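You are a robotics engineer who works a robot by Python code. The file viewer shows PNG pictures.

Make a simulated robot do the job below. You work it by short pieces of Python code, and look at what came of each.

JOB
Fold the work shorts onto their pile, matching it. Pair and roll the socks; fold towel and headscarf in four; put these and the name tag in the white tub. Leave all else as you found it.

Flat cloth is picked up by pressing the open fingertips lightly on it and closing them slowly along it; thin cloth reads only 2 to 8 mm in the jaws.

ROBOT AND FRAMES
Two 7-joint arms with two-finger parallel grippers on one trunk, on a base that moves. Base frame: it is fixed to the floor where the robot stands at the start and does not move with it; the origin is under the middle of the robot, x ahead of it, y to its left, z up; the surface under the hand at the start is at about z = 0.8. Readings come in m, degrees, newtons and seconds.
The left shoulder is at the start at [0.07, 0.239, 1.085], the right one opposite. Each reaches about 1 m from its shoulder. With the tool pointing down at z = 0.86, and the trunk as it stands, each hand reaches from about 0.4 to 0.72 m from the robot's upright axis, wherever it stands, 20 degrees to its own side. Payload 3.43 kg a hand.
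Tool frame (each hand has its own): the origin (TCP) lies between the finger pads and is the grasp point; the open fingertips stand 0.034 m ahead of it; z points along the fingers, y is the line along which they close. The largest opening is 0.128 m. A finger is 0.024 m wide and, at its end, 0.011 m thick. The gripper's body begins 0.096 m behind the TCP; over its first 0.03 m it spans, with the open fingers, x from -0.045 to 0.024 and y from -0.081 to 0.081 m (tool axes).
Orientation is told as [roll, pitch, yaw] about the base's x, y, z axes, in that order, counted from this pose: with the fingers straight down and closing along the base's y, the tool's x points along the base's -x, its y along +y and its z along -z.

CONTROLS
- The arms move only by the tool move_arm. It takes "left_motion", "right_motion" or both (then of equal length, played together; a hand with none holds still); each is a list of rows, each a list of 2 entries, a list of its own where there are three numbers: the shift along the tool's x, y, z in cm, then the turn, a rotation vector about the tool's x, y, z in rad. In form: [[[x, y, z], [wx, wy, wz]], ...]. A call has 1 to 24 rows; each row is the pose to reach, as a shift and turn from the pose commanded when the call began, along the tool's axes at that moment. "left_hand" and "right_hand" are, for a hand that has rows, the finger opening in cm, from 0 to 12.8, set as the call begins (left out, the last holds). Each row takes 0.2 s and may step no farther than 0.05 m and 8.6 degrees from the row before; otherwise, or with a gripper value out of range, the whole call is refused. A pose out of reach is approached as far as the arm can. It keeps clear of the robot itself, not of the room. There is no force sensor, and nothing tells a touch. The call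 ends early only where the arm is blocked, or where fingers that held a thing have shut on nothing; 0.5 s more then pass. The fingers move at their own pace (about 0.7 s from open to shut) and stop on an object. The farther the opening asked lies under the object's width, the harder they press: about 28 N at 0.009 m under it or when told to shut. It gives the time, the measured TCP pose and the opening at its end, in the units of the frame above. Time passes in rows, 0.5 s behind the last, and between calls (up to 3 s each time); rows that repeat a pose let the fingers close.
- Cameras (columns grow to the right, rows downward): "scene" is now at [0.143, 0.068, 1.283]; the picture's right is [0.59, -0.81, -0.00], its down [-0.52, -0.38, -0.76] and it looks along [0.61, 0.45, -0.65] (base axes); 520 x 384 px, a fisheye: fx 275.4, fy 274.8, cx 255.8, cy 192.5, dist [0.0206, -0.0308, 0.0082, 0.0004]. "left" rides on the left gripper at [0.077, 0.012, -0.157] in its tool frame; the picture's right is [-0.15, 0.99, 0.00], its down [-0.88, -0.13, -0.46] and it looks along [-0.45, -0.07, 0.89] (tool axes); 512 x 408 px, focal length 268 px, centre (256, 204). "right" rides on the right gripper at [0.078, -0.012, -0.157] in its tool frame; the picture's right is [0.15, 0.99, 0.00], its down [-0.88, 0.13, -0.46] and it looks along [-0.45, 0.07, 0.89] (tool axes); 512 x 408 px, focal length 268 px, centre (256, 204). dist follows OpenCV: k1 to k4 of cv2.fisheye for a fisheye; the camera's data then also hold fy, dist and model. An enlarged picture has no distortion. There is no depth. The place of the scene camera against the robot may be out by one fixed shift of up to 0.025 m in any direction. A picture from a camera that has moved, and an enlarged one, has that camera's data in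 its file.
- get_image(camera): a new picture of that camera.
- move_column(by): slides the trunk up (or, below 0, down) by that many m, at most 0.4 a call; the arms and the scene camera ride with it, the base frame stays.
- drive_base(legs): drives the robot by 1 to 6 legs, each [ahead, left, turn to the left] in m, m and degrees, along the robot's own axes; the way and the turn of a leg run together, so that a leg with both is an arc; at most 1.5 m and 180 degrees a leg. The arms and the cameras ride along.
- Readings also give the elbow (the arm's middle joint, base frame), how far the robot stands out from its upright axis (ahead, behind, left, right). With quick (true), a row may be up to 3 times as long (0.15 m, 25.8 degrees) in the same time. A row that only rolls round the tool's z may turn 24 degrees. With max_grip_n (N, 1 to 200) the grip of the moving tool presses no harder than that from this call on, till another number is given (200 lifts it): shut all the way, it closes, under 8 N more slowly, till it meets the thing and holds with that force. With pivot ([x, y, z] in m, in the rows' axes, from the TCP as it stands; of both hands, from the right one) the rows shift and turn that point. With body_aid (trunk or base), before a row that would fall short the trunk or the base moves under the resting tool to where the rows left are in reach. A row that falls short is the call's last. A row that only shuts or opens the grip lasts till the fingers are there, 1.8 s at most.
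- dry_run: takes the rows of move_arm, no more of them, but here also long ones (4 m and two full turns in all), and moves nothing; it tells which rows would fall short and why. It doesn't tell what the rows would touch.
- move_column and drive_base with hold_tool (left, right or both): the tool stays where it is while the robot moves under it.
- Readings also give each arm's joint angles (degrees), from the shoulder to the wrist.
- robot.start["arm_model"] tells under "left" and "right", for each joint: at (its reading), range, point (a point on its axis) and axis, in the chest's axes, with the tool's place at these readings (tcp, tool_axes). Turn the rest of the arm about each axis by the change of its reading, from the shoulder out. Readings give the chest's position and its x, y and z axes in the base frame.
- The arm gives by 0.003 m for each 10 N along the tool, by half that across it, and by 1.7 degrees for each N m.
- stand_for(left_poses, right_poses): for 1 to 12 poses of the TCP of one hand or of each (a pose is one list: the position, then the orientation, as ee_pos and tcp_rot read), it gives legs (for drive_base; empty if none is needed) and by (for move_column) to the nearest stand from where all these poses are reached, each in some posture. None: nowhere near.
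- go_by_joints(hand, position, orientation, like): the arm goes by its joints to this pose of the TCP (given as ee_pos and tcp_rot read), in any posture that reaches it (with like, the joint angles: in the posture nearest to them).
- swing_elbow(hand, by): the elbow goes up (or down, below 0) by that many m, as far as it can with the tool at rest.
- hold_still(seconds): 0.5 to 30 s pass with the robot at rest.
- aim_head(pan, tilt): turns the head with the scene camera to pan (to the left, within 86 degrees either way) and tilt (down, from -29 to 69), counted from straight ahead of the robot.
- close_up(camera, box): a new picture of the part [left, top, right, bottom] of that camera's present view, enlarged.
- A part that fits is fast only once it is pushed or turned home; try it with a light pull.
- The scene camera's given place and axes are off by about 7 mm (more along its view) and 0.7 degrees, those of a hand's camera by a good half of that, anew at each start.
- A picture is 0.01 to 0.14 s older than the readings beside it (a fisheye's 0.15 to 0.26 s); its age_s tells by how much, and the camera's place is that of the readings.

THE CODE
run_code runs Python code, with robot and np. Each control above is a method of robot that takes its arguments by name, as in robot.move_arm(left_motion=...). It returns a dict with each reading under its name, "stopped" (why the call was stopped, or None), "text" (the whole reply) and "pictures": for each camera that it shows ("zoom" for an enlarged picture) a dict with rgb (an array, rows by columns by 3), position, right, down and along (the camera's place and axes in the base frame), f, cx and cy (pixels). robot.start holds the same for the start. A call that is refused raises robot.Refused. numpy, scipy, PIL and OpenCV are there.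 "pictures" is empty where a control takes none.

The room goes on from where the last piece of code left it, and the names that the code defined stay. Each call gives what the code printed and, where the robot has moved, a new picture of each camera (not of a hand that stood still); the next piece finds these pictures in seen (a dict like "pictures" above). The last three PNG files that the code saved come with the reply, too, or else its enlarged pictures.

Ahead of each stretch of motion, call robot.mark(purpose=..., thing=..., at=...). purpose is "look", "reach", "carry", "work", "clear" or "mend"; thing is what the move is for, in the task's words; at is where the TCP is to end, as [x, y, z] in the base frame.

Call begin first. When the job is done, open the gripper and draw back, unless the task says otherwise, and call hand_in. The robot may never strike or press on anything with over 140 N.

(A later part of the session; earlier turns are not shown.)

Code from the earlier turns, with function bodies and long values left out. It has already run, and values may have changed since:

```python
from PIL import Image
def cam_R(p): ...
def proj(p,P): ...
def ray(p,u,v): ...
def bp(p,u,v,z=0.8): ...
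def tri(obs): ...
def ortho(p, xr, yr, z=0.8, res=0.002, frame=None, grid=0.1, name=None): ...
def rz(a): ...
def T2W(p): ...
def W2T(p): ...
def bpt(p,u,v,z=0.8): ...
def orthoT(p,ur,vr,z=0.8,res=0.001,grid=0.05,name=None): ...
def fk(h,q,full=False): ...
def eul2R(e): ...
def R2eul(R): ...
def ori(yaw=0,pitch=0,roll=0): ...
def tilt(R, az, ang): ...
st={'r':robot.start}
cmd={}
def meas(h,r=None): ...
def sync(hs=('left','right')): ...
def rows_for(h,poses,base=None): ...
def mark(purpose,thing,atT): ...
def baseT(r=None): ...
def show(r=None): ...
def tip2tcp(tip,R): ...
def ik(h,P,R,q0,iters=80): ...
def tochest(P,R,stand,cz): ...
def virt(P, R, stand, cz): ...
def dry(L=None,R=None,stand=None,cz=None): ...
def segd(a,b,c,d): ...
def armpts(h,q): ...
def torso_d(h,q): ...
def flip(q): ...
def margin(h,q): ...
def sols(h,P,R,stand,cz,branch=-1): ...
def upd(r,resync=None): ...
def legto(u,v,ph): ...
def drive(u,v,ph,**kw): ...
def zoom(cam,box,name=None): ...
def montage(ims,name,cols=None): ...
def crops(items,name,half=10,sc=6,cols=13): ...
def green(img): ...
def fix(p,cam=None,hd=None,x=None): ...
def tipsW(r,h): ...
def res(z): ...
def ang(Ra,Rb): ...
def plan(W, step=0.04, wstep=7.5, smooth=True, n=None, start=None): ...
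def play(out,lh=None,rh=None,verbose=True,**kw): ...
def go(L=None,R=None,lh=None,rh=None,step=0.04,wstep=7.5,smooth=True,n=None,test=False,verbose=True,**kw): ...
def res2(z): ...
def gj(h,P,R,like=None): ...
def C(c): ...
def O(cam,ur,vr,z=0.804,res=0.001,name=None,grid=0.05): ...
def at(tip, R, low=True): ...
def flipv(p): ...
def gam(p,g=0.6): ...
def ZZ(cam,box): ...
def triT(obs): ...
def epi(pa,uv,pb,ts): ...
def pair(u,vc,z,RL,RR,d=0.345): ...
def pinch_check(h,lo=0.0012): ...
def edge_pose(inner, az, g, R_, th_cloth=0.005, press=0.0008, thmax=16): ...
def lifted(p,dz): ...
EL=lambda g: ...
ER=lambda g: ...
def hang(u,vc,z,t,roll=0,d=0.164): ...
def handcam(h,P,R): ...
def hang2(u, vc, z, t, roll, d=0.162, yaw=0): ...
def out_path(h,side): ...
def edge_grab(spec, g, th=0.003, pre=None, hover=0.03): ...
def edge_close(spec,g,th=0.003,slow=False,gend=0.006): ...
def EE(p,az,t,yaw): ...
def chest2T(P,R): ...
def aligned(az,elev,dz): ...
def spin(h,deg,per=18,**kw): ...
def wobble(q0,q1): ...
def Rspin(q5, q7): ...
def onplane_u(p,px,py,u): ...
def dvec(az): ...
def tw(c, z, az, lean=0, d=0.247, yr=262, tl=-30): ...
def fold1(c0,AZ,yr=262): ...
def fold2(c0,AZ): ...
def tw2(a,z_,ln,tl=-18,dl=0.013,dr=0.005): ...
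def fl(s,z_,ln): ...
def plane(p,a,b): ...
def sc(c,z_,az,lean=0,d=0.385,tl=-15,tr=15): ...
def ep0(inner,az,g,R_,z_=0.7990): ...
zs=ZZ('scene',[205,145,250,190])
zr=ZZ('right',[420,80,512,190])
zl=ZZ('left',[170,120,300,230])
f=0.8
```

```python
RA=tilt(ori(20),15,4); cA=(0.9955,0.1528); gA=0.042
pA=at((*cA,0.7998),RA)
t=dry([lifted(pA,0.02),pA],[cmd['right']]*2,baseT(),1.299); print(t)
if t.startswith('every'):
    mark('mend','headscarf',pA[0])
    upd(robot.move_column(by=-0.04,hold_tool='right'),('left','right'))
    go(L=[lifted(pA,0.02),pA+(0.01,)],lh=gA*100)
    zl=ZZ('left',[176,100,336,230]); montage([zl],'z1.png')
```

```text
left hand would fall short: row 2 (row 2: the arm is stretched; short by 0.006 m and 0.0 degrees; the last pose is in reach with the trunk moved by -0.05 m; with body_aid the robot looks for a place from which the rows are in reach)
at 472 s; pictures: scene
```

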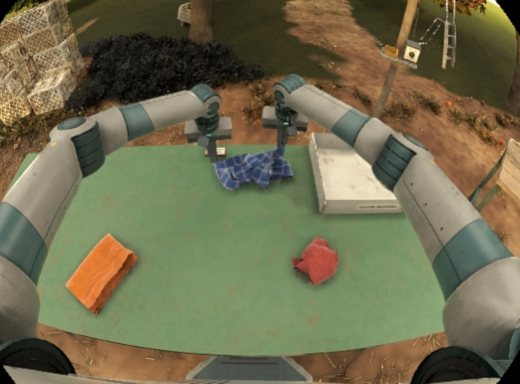

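```python
RA=tilt(ori(20),19,7); pA=at((*cA,0.8005),RA)
t=dry([lifted(pA,0.02),pA],[cmd['right']]*2,baseT(),1.299); print(t)
if t.startswith('every'):
    mark('mend','headscarf',pA[0])
    upd(robot.move_column(by=-0.04,hold_tool='right'),('left','right'))
    go(L=[lifted(pA,0.024),lifted(pA,0.012)+(0.008,),pA+(0.008,)],lh=gA*100,step=0.015)
    zl=ZZ('left',[176,100,336,230]); montage([zl],'z1.png')
```

```text
every row is in reach
left T [0.9933 0.1502 0.8362] rpy [ 0.1 -6.9 20. ] gap 0.0414 err [ 1.7 -1.3  2. ] q [72.1, 0.8, -88.8, 27.8, 75.0, -70.0, 49.9] elb [0.66 0.26 1.17]
right T [ 0.9914 -0.0503  0.9239] rpy [  1.1 -13.7  -4.8] gap 0.0019 err [-0.3 -0.2 -0.8] q [70.2, 12.3, -71.3, 56.8, 56.7, -80.4, 46.5] elb [ 0.66 -0.25  1.16]
base [ 0.184  0.056 -0.05 ] chest z 1.2989 head [0.0, 52.0] t 474.8 stopped None
at 475 s; pictures: scene, left, z1.png
```

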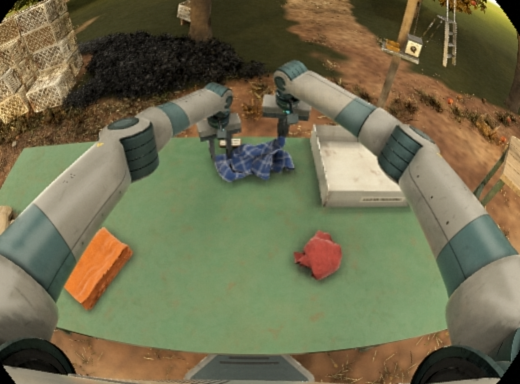

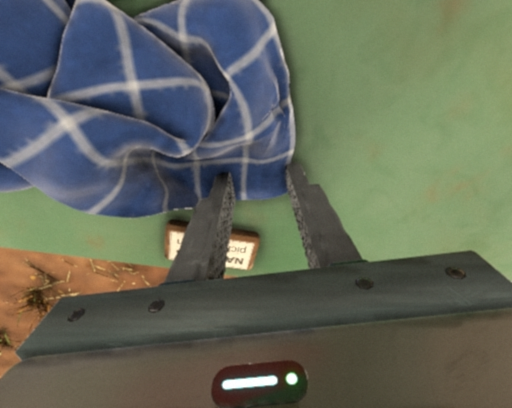

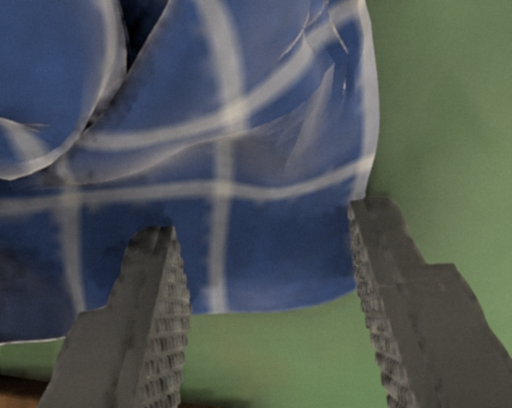

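```python
play({'left':[pA]},lh=0,max_grip_n=7.9,verbose=False)
print(st['r']['left_finger_gap'])
play({'left':[pA]},lh=0,max_grip_n=30)
zl=ZZ('left',[196,120,316,220]); zs=ZZ('scene',[200,135,245,180]); montage([zl,zs],'z1.png')
```

```text
0.0021
left T [0.9931 0.1501 0.8362] rpy [ 0.1 -7.  19.8] gap 0.0021 err [ 1.6 -1.3  2. ] q [72.1, 0.9, -88.7, 28.1, 74.7, -70.1, 50.0] elb [0.66 0.27 1.17]
right T [ 0.9916 -0.0503  0.9238] rpy [  1.1 -13.7  -4.8] gap 0.0019 err [-0.1 -0.2 -0.9] q [70.2, 12.3, -71.2, 56.8, 56.7, -80.4, 46.5] elb [ 0.66 -0.25  1.16]
base [ 0.184  0.056 -0.05 ] chest z 1.2989 head [0.0, 52.0] t 477.9 stopped None
at 478 s; pictures: scene, left, z1.png
```

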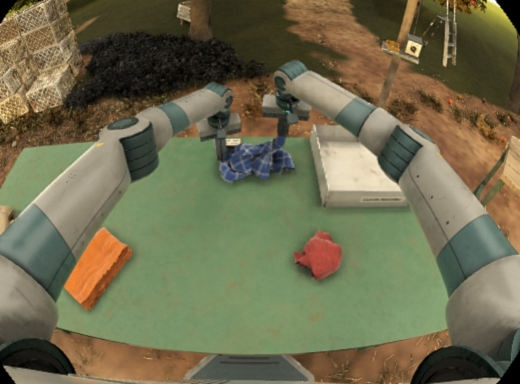

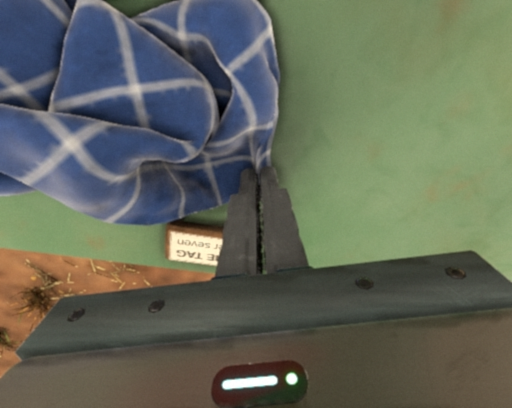

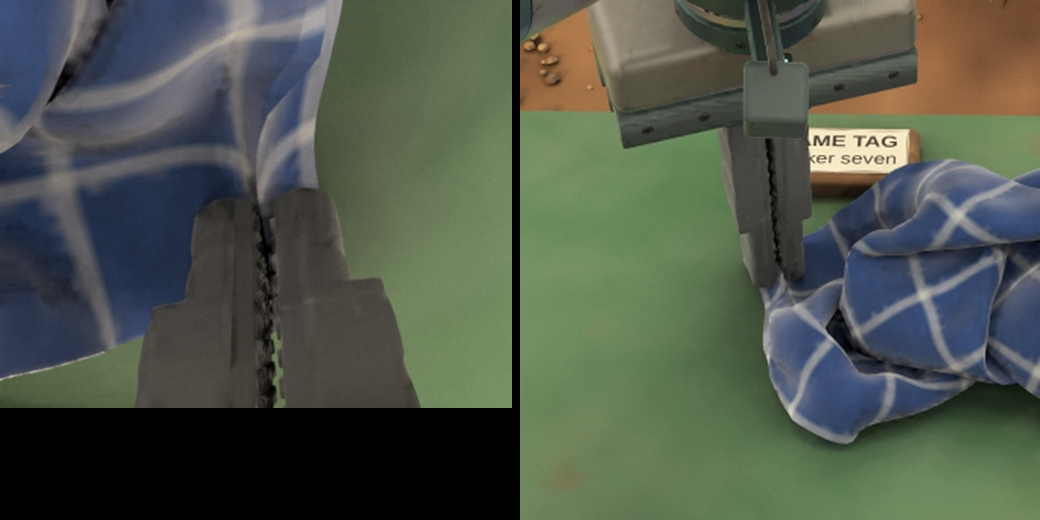

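```python
Ls=[at((0.965,0.165,0.87),tilt(ori(12),10,12)),at((0.82,0.21,1.02),tilt(ori(-15),-15,18)),at((0.665,0.215,1.125),tilt(ori(-35),-35,22))]
Rs=[at((0.98,-0.05,0.94),tilt(ori(-12),-10,15)),at((0.94,-0.035,1.05),tilt(ori(-25),-20,16)),at((0.905,0.02,1.125),tilt(ori(-35),-30,15))]
t=dry(Ls,Rs); print(t)
if t.startswith('every'):
    mark('carry','headscarf',(0.66,0.22,1.29))
    go(L=Ls,R=Rs,step=0.03,verbose=False)
    upd(robot.move_column(by=0.14),('left','right')); show()
    z=ZZ('scene',[150,80,370,300]); Image.fromarray(z['rgb']).resize((1040,1040),Image.LANCZOS).save('z1.png')
```

```text
every row is in reach
left T [0.6542 0.2229 1.2941] rpy [  0.1 -22.1 -34.6] gap 0.0021 err [0. 0. 0.] q [98.2, 51.4, -83.6, 140.6, 84.6, -81.7, 56.0] elb [0.54 0.61 1.48]
right T [0.8968 0.0262 1.2954] rpy [  1.3 -15.1 -35.4] gap 0.0019 err [0. 0. 0.] q [92.6, 10.9, -80.1, 78.0, 74.7, -102.2, 99.4] elb [ 0.68 -0.24  1.46]
base [ 0.184  0.056 -0.05 ] chest z 1.4381 head [0.0, 52.0] t 484.7 stopped None
at 485 s; pictures: scene, right, left, z1.png
```

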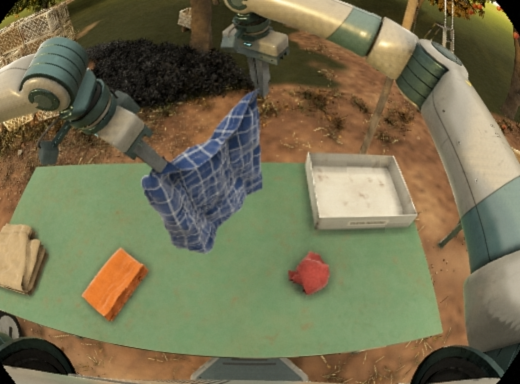

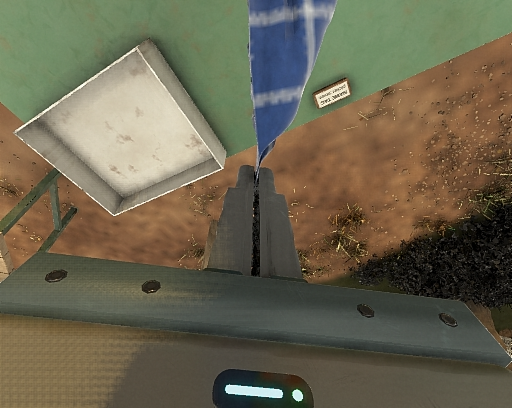

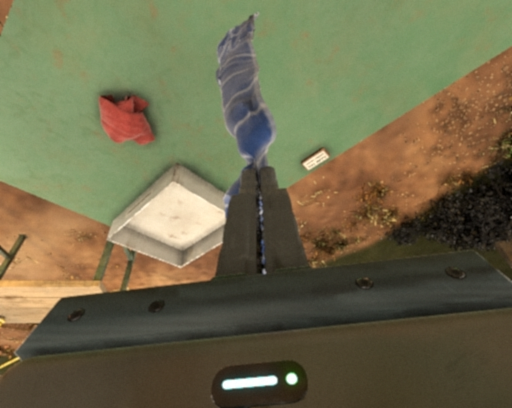

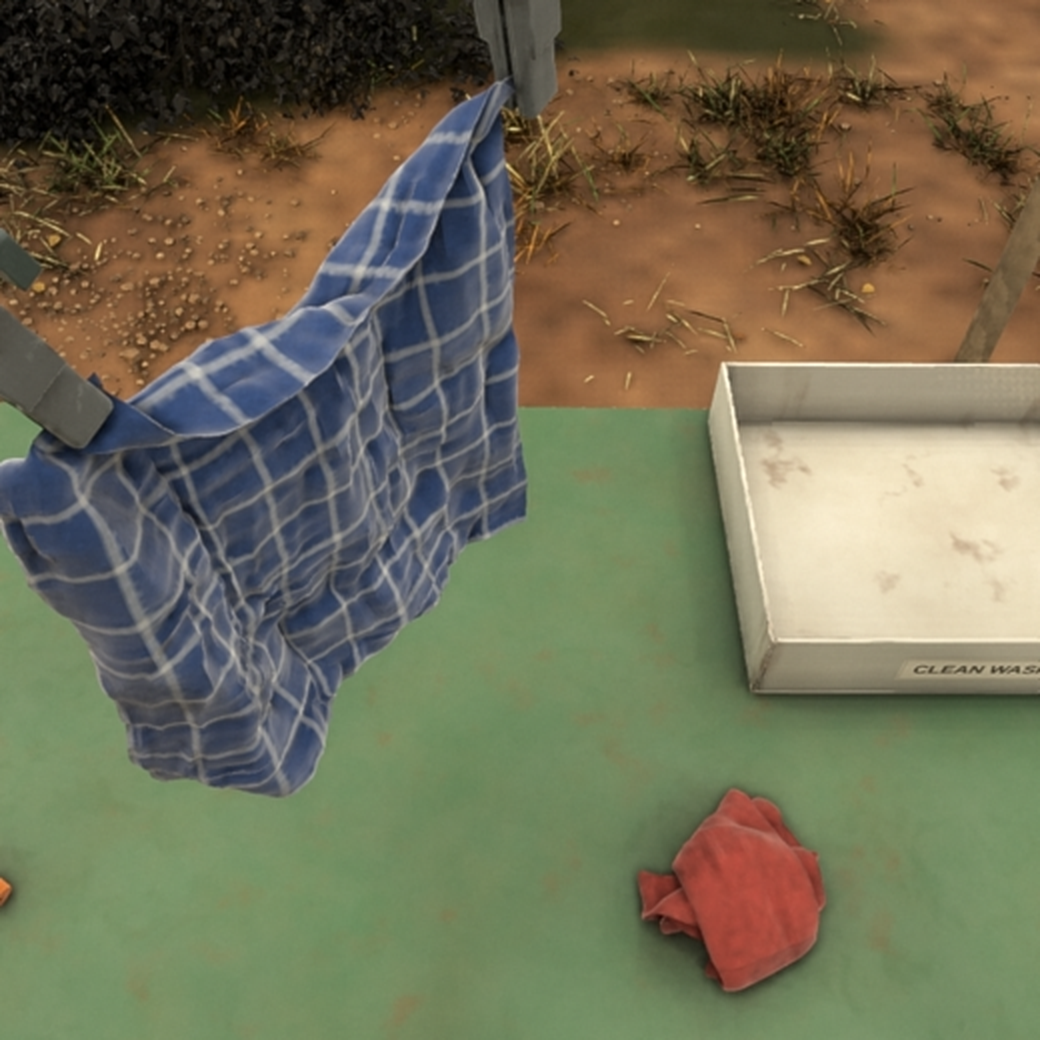

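```python
def sc(c,z_,az,lean=0,d=0.335,tl=20,tr=15):
    n=dvec(az+90); c=np.array([c[0],c[1],z_])
    return at(c+n*d/2,tilt(tilt(ori(-90+az),az-90,tl),az,lean)),at(c-n*d/2,tilt(tilt(ori(-90+az),az-90,tr),az,lean))
for stand,AZ_,N_ in(((0.184,0.056,0),60,(0.745,0.04)),((0.13,0.0,15),60,(0.74,0.045)),((0.14,-0.03,20),55,(0.74,0.05))):
    e_=dvec(AZ_)[:2]; N_=np.array(N_)
    sq=[sc(N_-e_*0.05,1.20,AZ_,0),sc(N_+e_*0.195,0.98,AZ_,12),sc(N_+e_*0.02,0.82,AZ_,38,tl=8,tr=10)]
    print(stand,AZ_,dry([x[0] for x in sq],[x[1] for x in sq],stand,1.438)[:600])
    print('   low',dry([x[0] for x in sq],[x[1] for x in sq],stand,1.37)[:600])
```

```text
(0.184, 0.056, 0) 60 left hand would fall short: row 1, 2 (row 1: joint 4 at its end (1 is at the shoulder); short by 0.117 m and 4.0 degrees; another posture of the arm reaches the last pose; with body_aid the robot looks for a place from which the rows are in reach)
   low left hand would fall short: row 1, 2 (row 1: joint 4 at its end (1 is at the shoulder); short by 0.082 m and 2.0 degrees; another posture of the arm reaches the last pose; with body_aid the robot looks for a place from which the rows are in reach)
(0.13, 0.0, 15) 60 every row is in reach
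   low every row is in reach
(0.14, -0.03, 20) 55 every row is in reach
   low every row is in reach
at 486 s; pictures: scene
```

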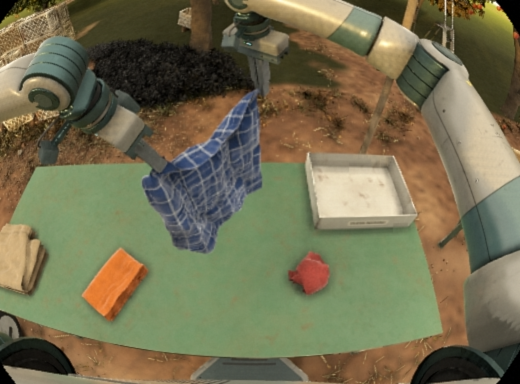

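```python
AZ=60; e=dvec(AZ)[:2]; N=np.array([0.74,0.05])
mark('carry','headscarf',(0.56,0.10,1.27))
drive(0.13,0.0,15)
L,R=sc(N-e*0.04,1.24,AZ,0,d=0.332)
t=dry([L],[R]); print(t)
if t.startswith('every'):
    go(L=[L],R=[R],step=0.03)
    z=ZZ('scene',[150,80,390,320]); Image.fromarray(z['rgb']).resize((1040,1040),Image.LANCZOS).save('z1.png')
```

```text
every row is in reach
left T [0.5664 0.1015 1.2721] rpy [  0.1 -20.2 -29.8] gap 0.0021 err [ 0.2 -2.6  0.2] q [96.4, 22.2, -85.7, 133.1, 80.0, -82.9, 67.2] elb [0.49 0.48 1.49]
right T [ 0.8561 -0.0664  1.2727] rpy [  0.1 -14.9 -30.2] gap 0.0019 err [-0.1 -3.2 -0.1] q [92.0, 36.9, -82.7, 94.6, 77.2, -101.3, 100.8] elb [ 0.67 -0.35  1.45]
base [ 1.300e-01 -1.000e-03  1.535e+01] chest z 1.4373 head [0.0, 52.0] t 490.5 stopped None
at 491 s; pictures: scene, right, left, z1.png
```

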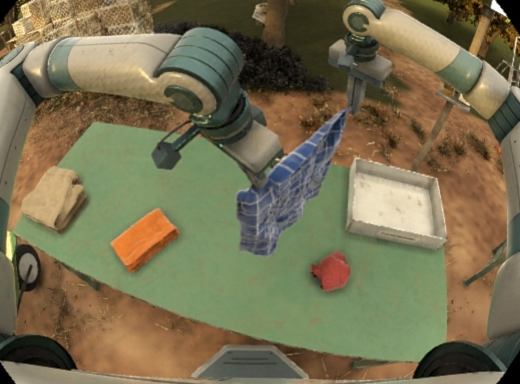

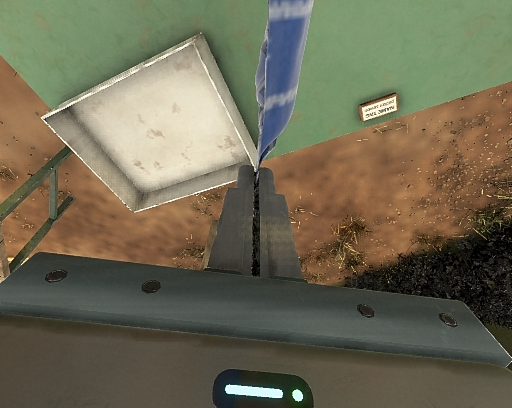

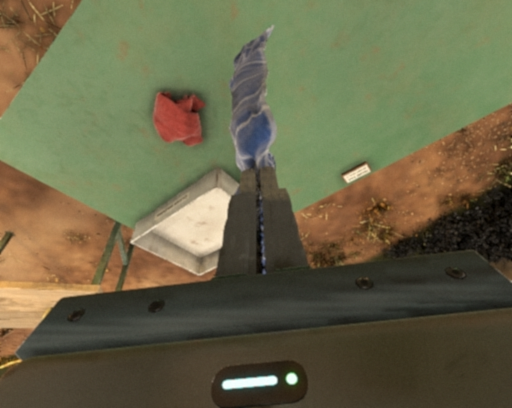

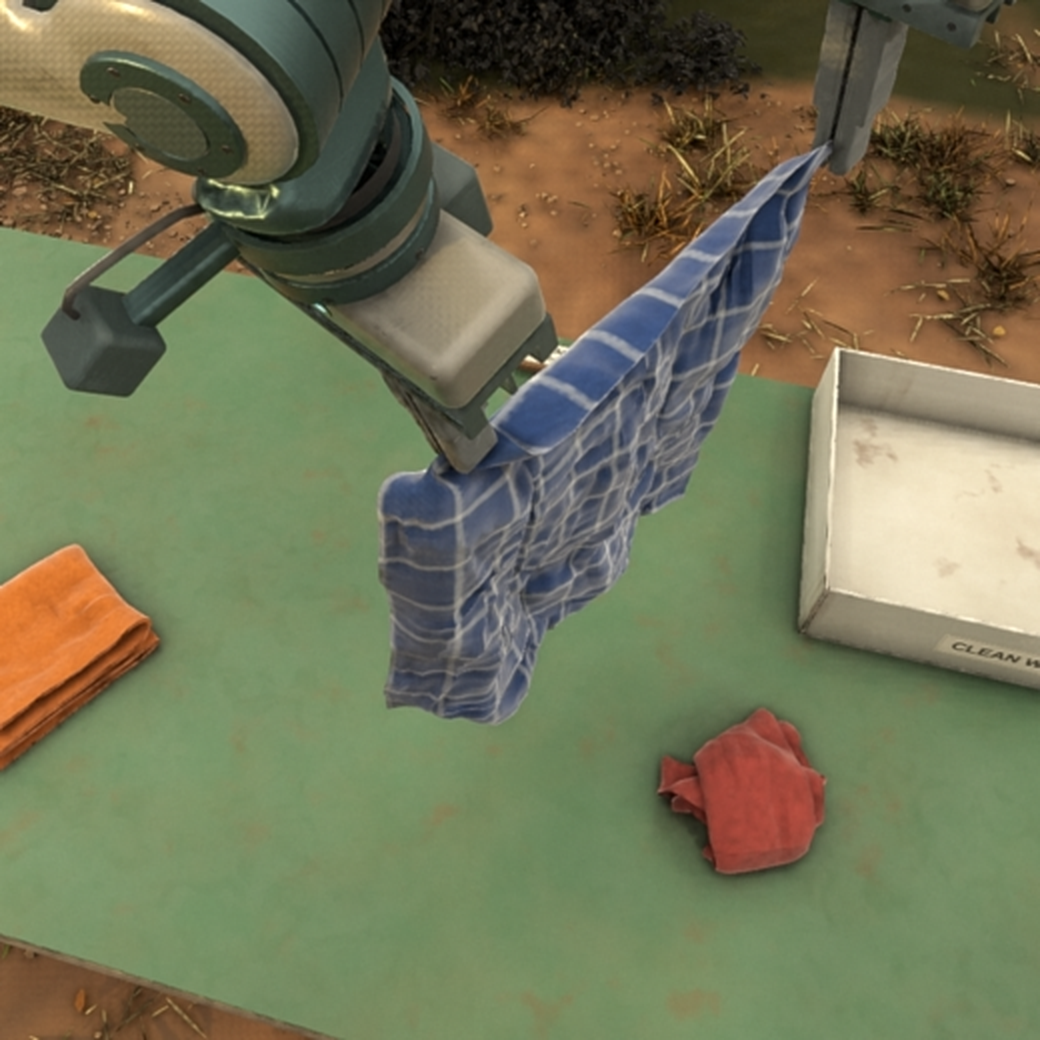

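```python
print('BL',triT([(z,387/2,706/2),(C('left'),272,27)]))
def onvert(p,px,py,c,az):
    d=W2T(ray(p,px,py)); o=W2T(p['position']); nn=dvec(az); return o+d*((np.array([c[0],c[1],0])-o)@nn)/(d@nn)
for px,py in((387,706),(497,722),(545,630),(625,572),(645,515),(685,493),(380,490)):
    P=onvert(z,px/2,py/2,N-e*0.04,AZ); print((px,py),P.round(3),round(float((P[:2]-N)@dvec(150)[:2]),3))
zl=ZZ('left',[190,10,330,200]); zr=ZZ('right',[200,0,330,200]); zs=ZZ('scene',[225,160,295,230]); zs2=ZZ('scene',[320,90,370,140]); montage([zl,zr,zs,zs2],'z1.png',2)
```

```text
BL (array([0.5786, 0.1446, 0.9274]), 1.1)
(387, 706) [0.529 0.126 1.042] 0.221
(497, 722) [0.626 0.069 0.837] 0.108
(545, 630) [0.666 0.046 0.934] 0.062
(625, 572) [ 0.757 -0.006  0.9  ] -0.043
(645, 515) [ 0.762 -0.009  0.976] -0.049
(685, 493) [ 0.815 -0.039  0.948] -0.109
(380, 490) [0.535 0.122 1.259] 0.214
at 493 s; pictures: z1.png
```

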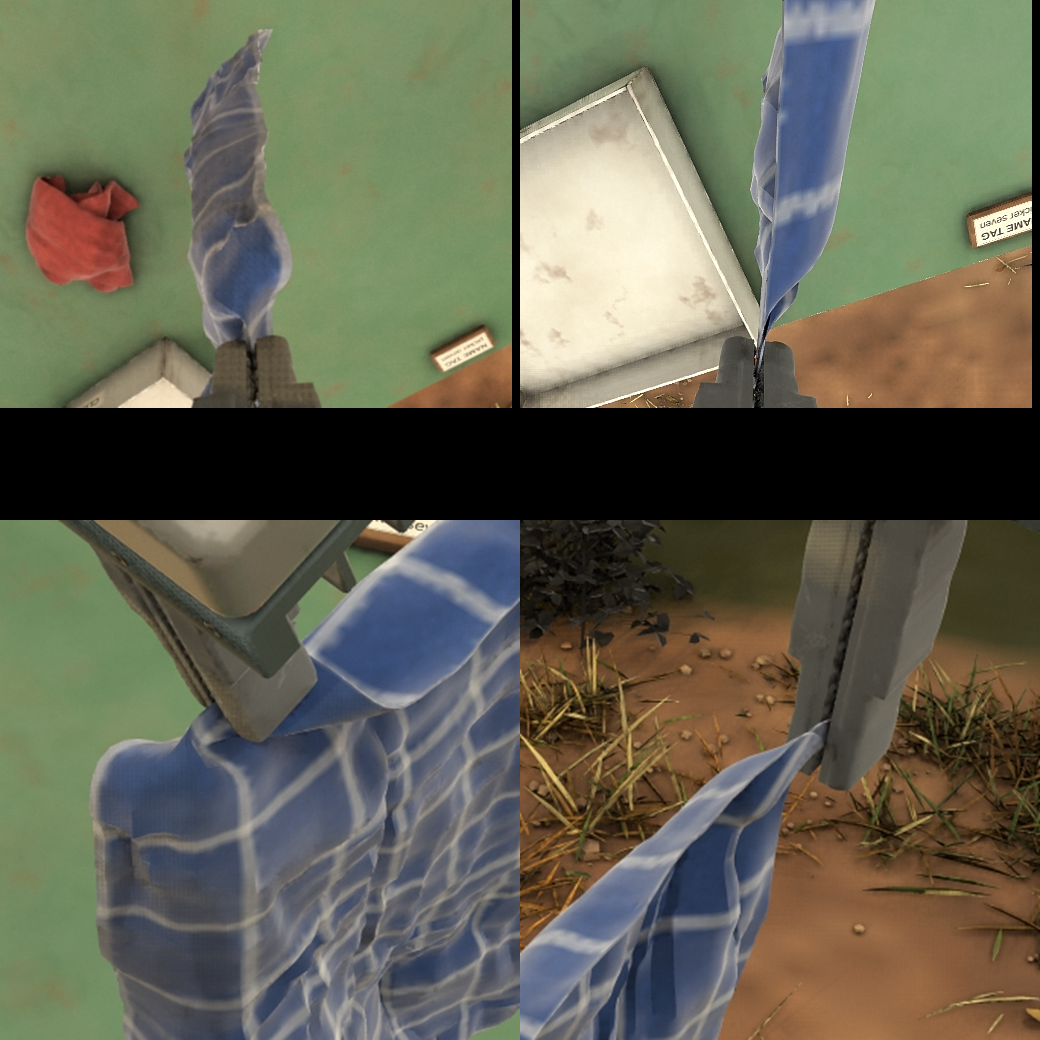

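```python
S0=N-e*0.04
rows=[sc(S0+e*a,z_,AZ,ln,d=0.332) for a,z_,ln in((0,1.215,0),(0,1.185,0),(0.005,1.165,0),(0.075,1.145,3),(0.14,1.10,6),(0.19,1.045,9),(0.215,0.995,11),(0.225,0.97,12))]
t=dry([x[0] for x in rows],[x[1] for x in rows]); print(t)
if t.startswith('every'):
    mark('work','headscarf',rows[-1][0][0])
    play({'left':[x[0] for x in rows],'right':[x[1] for x in rows]},quick=True)
    z=ZZ('scene',[160,120,360,320]); Image.fromarray(z['rgb']).resize((1040,1040),Image.LANCZOS).save('z1.png')
```

```text
every row is in reach
left T [0.6763 0.2928 1.0015] rpy [ 12.8 -19.4 -34.3] gap 0.0021 err [ 0.9 -0.5  0.2] q [74.8, 36.8, -105.3, 110.3, 45.8, -63.3, 40.2] elb [0.41 0.56 1.34]
right T [0.9652 0.1256 1.0021] rpy [ 12.6 -14.7 -33.5] gap 0.0019 err [ 0.  -0.1 -0. ] q [71.7, 6.9, -85.9, 43.5, 61.0, -64.7, 89.2] elb [ 0.66 -0.13  1.31]
base [ 1.300e-01 -1.000e-03  1.535e+01] chest z 1.4384 head [0.0, 52.0] t 496.4 stopped None
at 496 s; pictures: scene, right, left, z1.png
```

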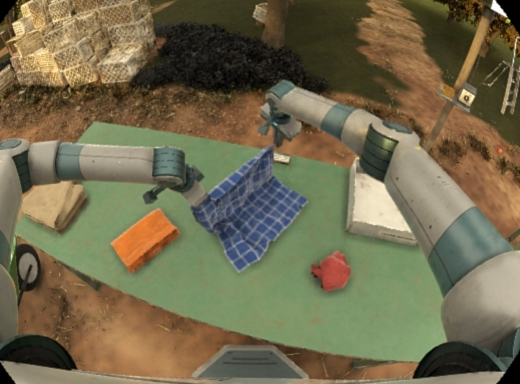

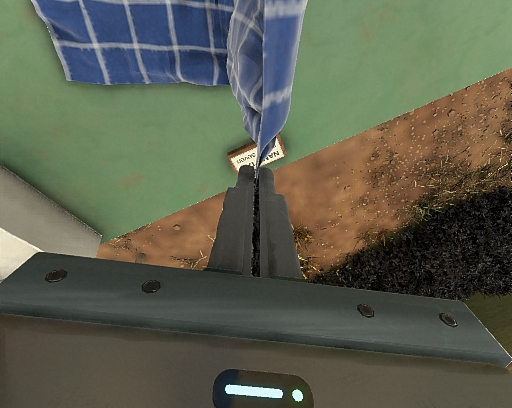

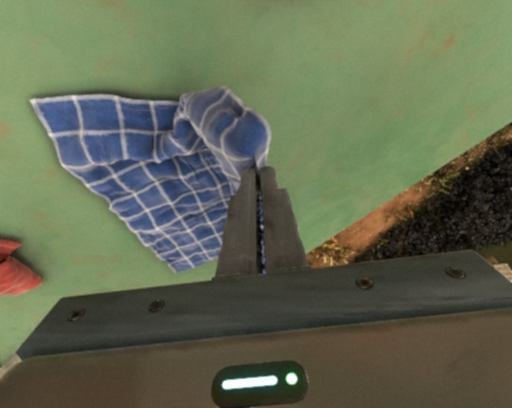

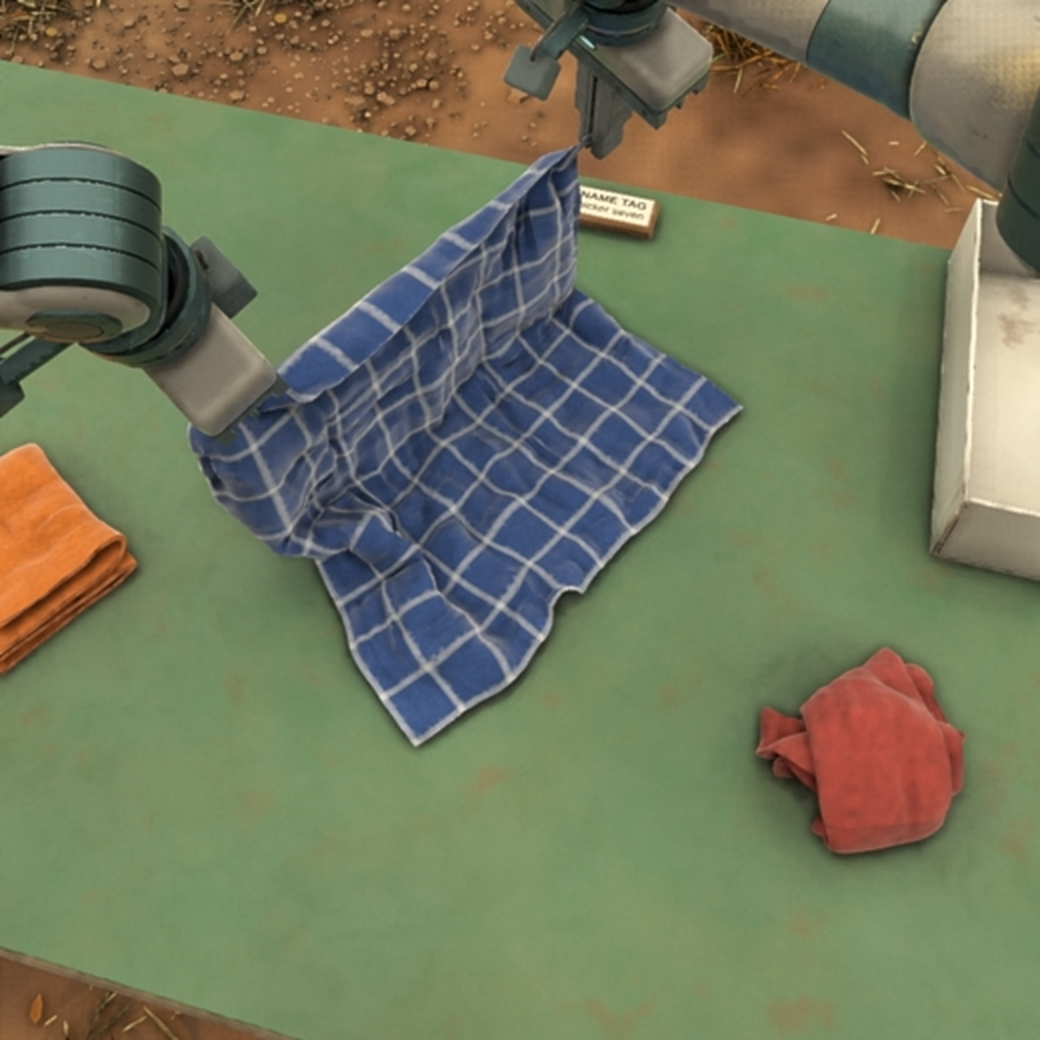

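```python
NL=bpt(z,417/2,745/2,0.803); NR=bpt(z,743/2,408/2,0.803); print(NL,NR,np.linalg.norm(NL-NR),np.degrees(np.arctan2(*(NL-NR)[1::-1])))
print(bpt(C('left'),30,100,0.803),bpt(C('left'),176,273,0.803),bpt(C('right'),66,81,0.803))
print('side L',bpt(z,318/2,565/2,0.803),'side R',bpt(z,577/2,288/2,0.803))
o=orthoT(z,(0.52,1.02),(-0.08,0.40),0.803,0.0005); (o if isinstance(o,Image.Image) else Image.fromarray(o)).save('z1.png')
zl=ZZ('left',[110,60,310,220]); Image.fromarray(zl['rgb']).resize((1024,816),Image.LANCZOS).save('z2.png')
```

```text
[0.56162463 0.14725637 0.803     ] [ 0.89104855 -0.02077206  0.803     ] 0.3698022058199411 152.97535130593226
[0.55750278 0.14770441 0.803     ] [ 0.89055079 -0.02273426  0.803     ] [ 0.88690261 -0.02400241  0.803     ]
side L [0.66955631 0.25577735 0.803     ] side R [0.97665609 0.13405228 0.803     ]
at 496 s; pictures: z1.png, z2.png
```

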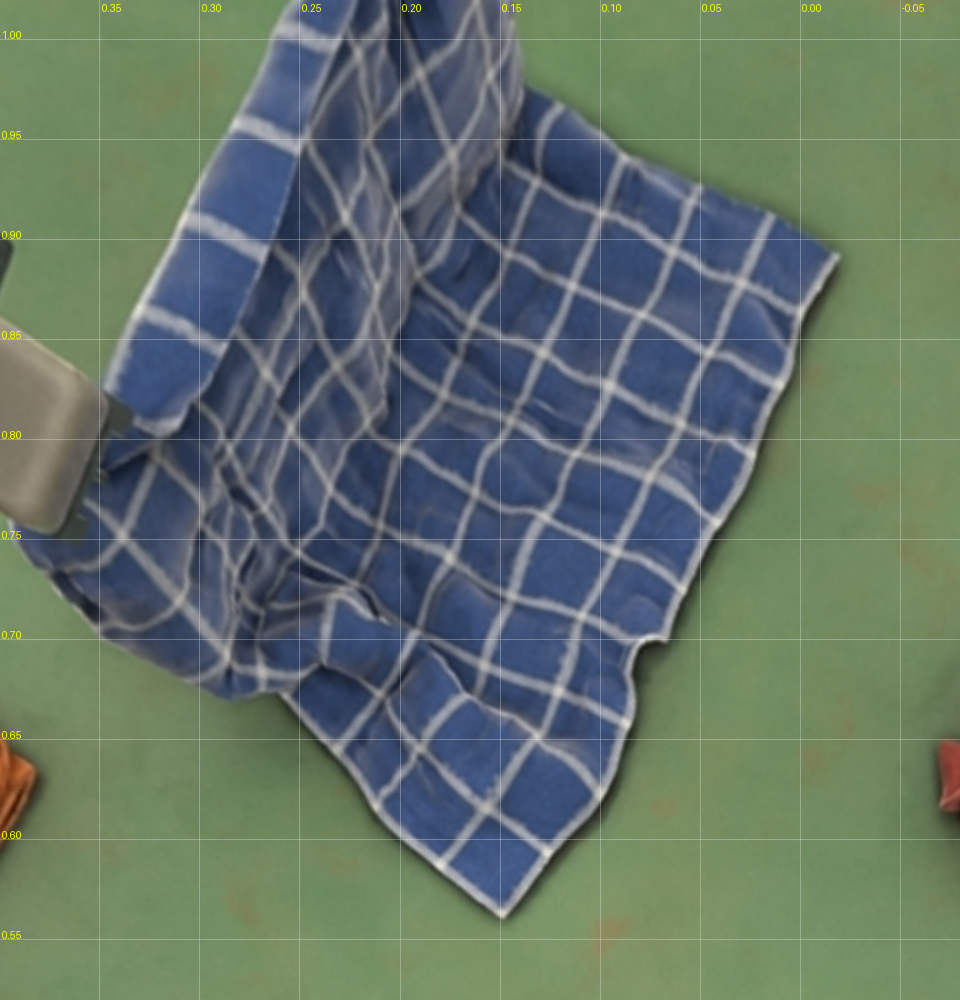

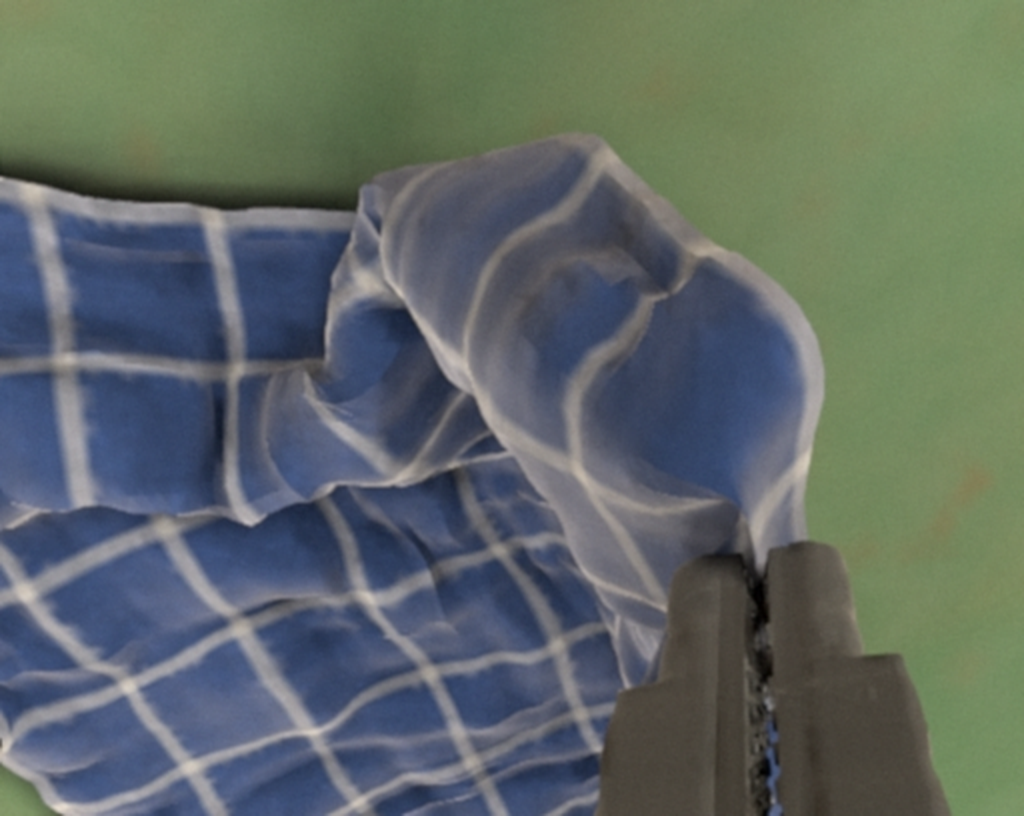

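```python
def sc2(a,z_,yl,lnl,lnr,d=0.32,tl=0,tr=15,sh=0):
    n=dvec(AZ+90); c=np.array([*(S0+e*a),z_])+n*sh
    return at(c+n*(d-0.166),tilt(tilt(ori(yl),AZ-90,tl),AZ,lnl)),at(c-n*0.166,tilt(tilt(ori(-90+AZ),AZ-90,tr),AZ,lnr))
for yl,lnl,a,z_ in((60,40,0.12,1.09),(50,35,0.10,1.10),(40,30,0.06,1.16),(55,40,0.06,1.16)):
    sq=[sc2(0.17,1.03,(yl-30)/2,25,8,d=0.325,tl=10),sc2(a,z_,yl,lnl,4),sc2(0.225,0.97,yl,lnl,12),sc2(0.14,0.91,yl,lnl,22),sc2(0.06,0.83,-10,38,35)]
    print(yl,lnl,a,z_,dry([x[0] for x in sq],[x[1] for x in sq])[:300])
```

```text
60 40 0.12 1.09 every row is in reach
50 35 0.1 1.1 every row is in reach
40 30 0.06 1.16 every row is in reach
55 40 0.06 1.16 every row is in reach
at 496 s; pictures: scene
```

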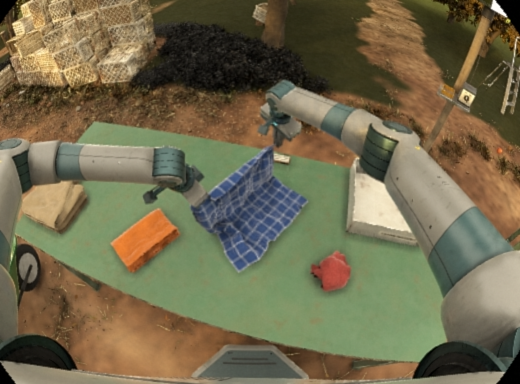

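```python
mark('mend','headscarf',(0.62,0.18,1.13))
sq=[sc2(0.17,1.03,15,25,8,d=0.325,tl=10),sc2(0.11,1.10,58,42,4)]
go(L=[x[0] for x in sq],R=[x[1] for x in sq],wstep=8)
z=ZZ('scene',[160,100,380,320]); Image.fromarray(z['rgb']).resize((1040,1040),Image.LANCZOS).save('z1.png')
```

```text
left T [0.6303 0.1669 1.1257] rpy [  2.  -42.   56.9] gap 0.0021 err [-0.  -1.1  0.4] q [84.0, 4.2, -106.1, 112.8, 59.8, -115.6, 151.3] elb [0.55 0.36 1.38]
right T [0.9099 0.0282 1.1328] rpy [  4.5 -14.9 -31. ] gap 0.0019 err [-0.1 -1.8  0. ] q [81.2, 24.5, -86.3, 76.9, 66.6, -85.9, 98.7] elb [ 0.68 -0.26  1.38]
base [ 1.300e-01 -1.000e-03  1.535e+01] chest z 1.4379 head [0.0, 52.0] t 500.1 stopped None
at 500 s; pictures: scene, right, left, z1.png
```

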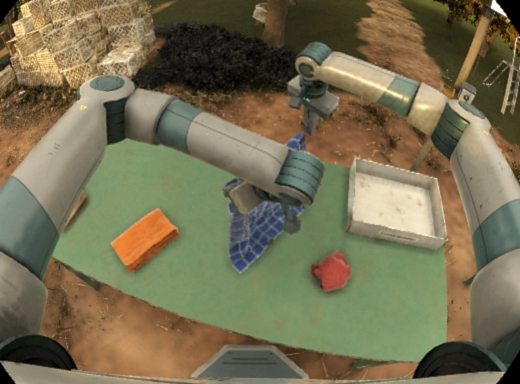

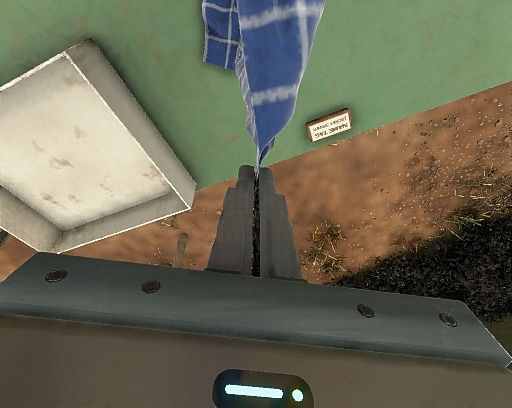

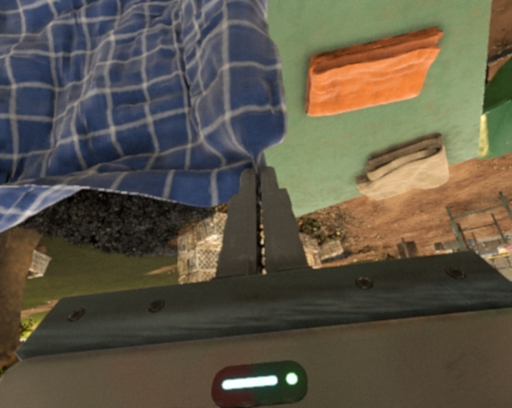

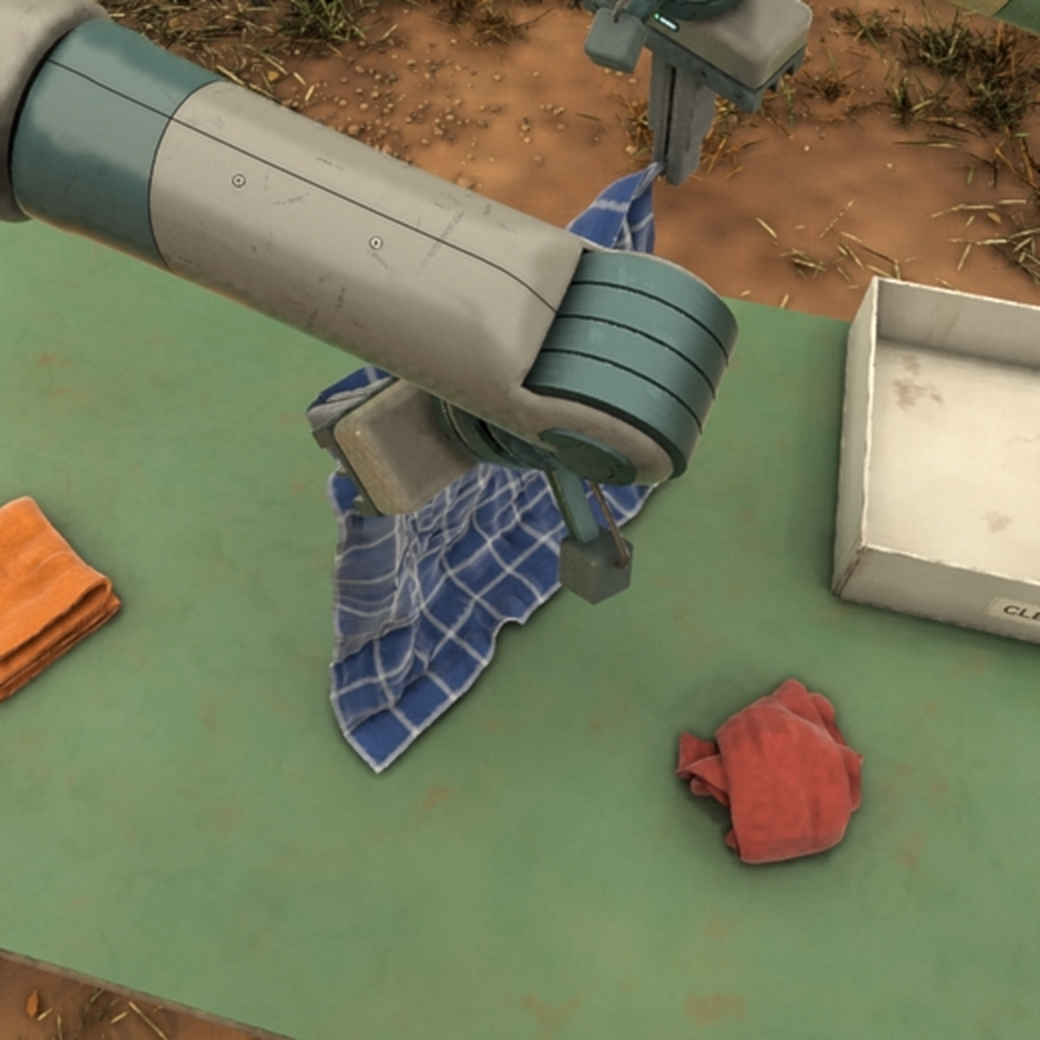

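```python
mark('work','headscarf',(0.66,0.27,1.0))
sq=[sc2(0.165,1.04,58,42,8,d=0.323,sh=0.003),sc2(0.225,0.965,58,42,12,d=0.326,sh=0.006)]
go(L=[x[0] for x in sq],R=[x[1] for x in sq],step=0.035)
z=ZZ('scene',[160,120,360,320]); Image.fromarray(z['rgb']).resize((1040,1040),Image.LANCZOS).save('z1.png')
```

```text
left T [0.6769 0.273  0.9908] rpy [  2.  -41.9  57. ] gap 0.0021 err [-0.4 -0.6  0.5] q [78.0, 12.9, -118.7, 100.7, 45.0, -96.5, 143.3] elb [0.51 0.42 1.34]
right T [0.9598 0.1286 0.9974] rpy [ 12.6 -14.5 -33.2] gap 0.0019 err [-0.2 -0.1  0.3] q [71.5, 7.0, -86.6, 44.5, 61.1, -64.5, 90.2] elb [ 0.66 -0.13  1.3 ]
base [ 1.300e-01 -1.000e-03  1.535e+01] chest z 1.438 head [0.0, 52.0] t 502.8 stopped None
at 503 s; pictures: scene, right, left, z1.png
```

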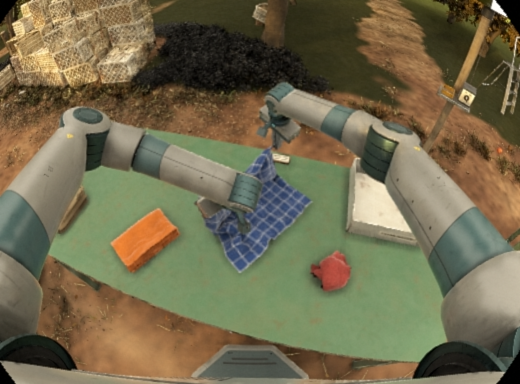

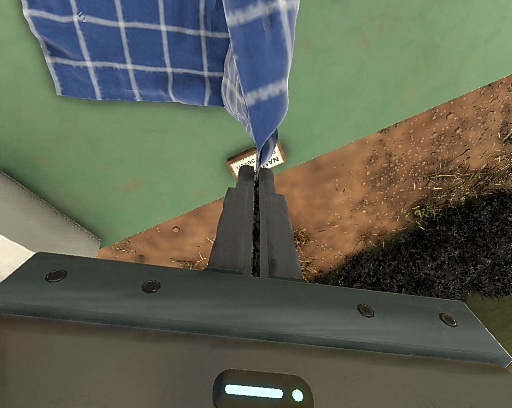

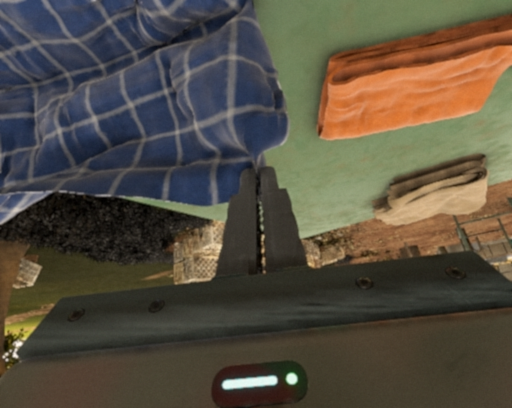

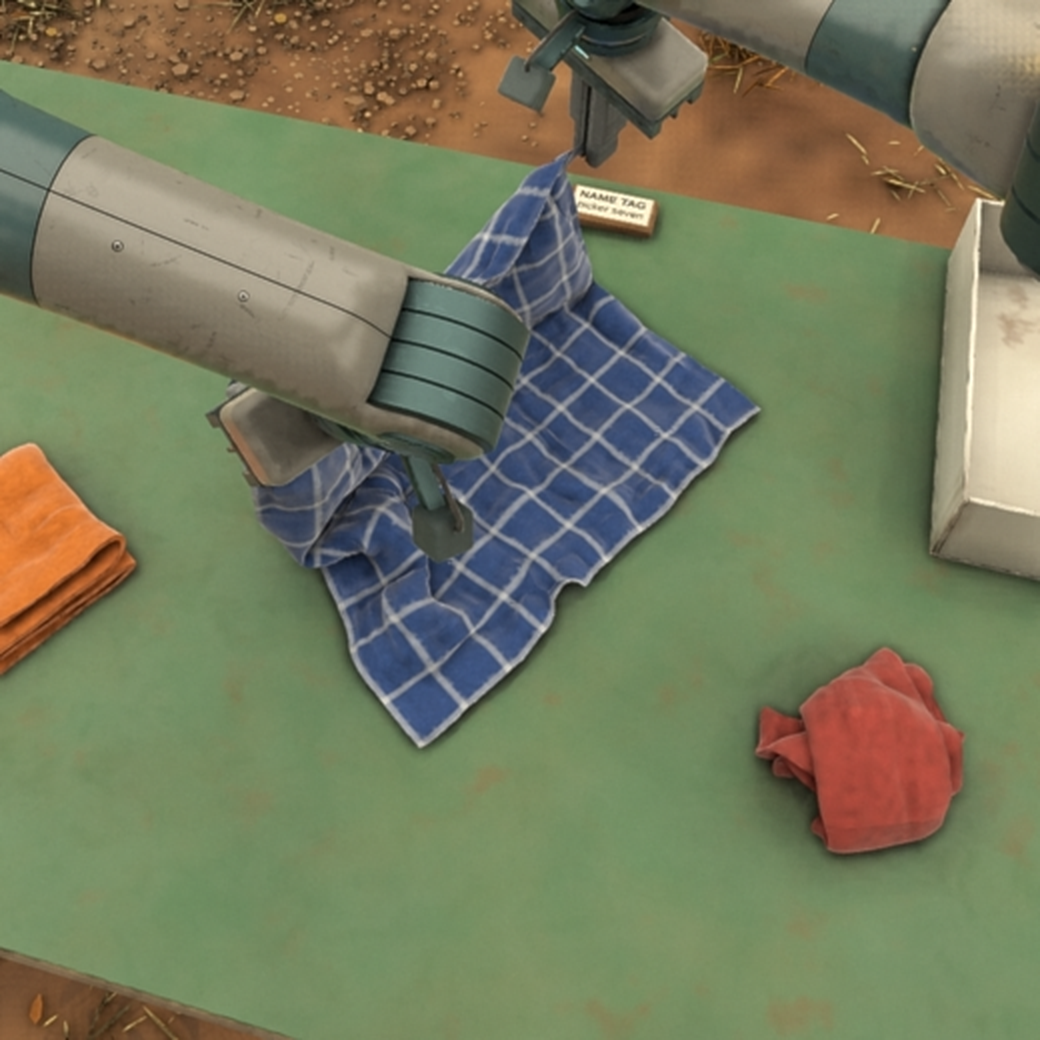

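```python
NL=bpt(z,421/2,746/2,0.803); NR=bpt(z,760/2,409/2,0.803); NRc=bpt(C('right'),56,95,0.803); print(NL,NR,NRc)
NR=(NR+NRc)/2; NL=NL-[0.002,0,0]; NL[2]=NR[2]=0
n3=(NL-NR)/np.linalg.norm(NL-NR); AZ=np.degrees(np.arctan2(n3[1],n3[0]))-90; e3=dvec(AZ); print(AZ,np.linalg.norm(NL-NR))
for h in cmd:
    tp=cmd[h][0]+0.034*cmd[h][1][:,2]; print(h,tp.round(3),((tp-NR)@e3).round(3),((tp-NR)@n3).round(3))
def f3(a,z_,RL_,lnr,d=0.34,sr=0.0,da=0.008,tr=14):
    return at(NR+e3*(a+da)+n3*(sr+d)+[0,0,z_],RL_),at(NR+e3*a+n3*sr+[0,0,z_],tilt(tilt(ori(-90+AZ),AZ-90,tr),AZ,lnr))
Q=lambda yaw,az,t: tilt(ori(yaw),az,t)
sq=[f3(0.14,0.945,Q(15,20,42),18,d=0.338,sr=0.008),f3(0.095,0.915,Q(-30,-22,45),25,sr=0.004),f3(0.05,0.88,Q(-75,-24,45),32),f3(0.006,0.845,Q(AZ-180,AZ-90,44),38),f3(0.006,0.82,Q(AZ-180,AZ-90,44),40)]
o=go(L=[x[0] for x in sq],R=[x[1] for x in sq],test=True,wstep=8)
```

```text
[0.56174117 0.14393496 0.803     ] [ 0.89349226 -0.03437457  0.803     ] [ 0.8874858  -0.03850534  0.803     ]
61.393947807334 0.3767349920239376
left [0.689 0.293 0.965] 0.193 0.335
right [0.971 0.13  0.965] 0.185 0.009
23 rows: every row is in reach
at 503 s; pictures: scene
```

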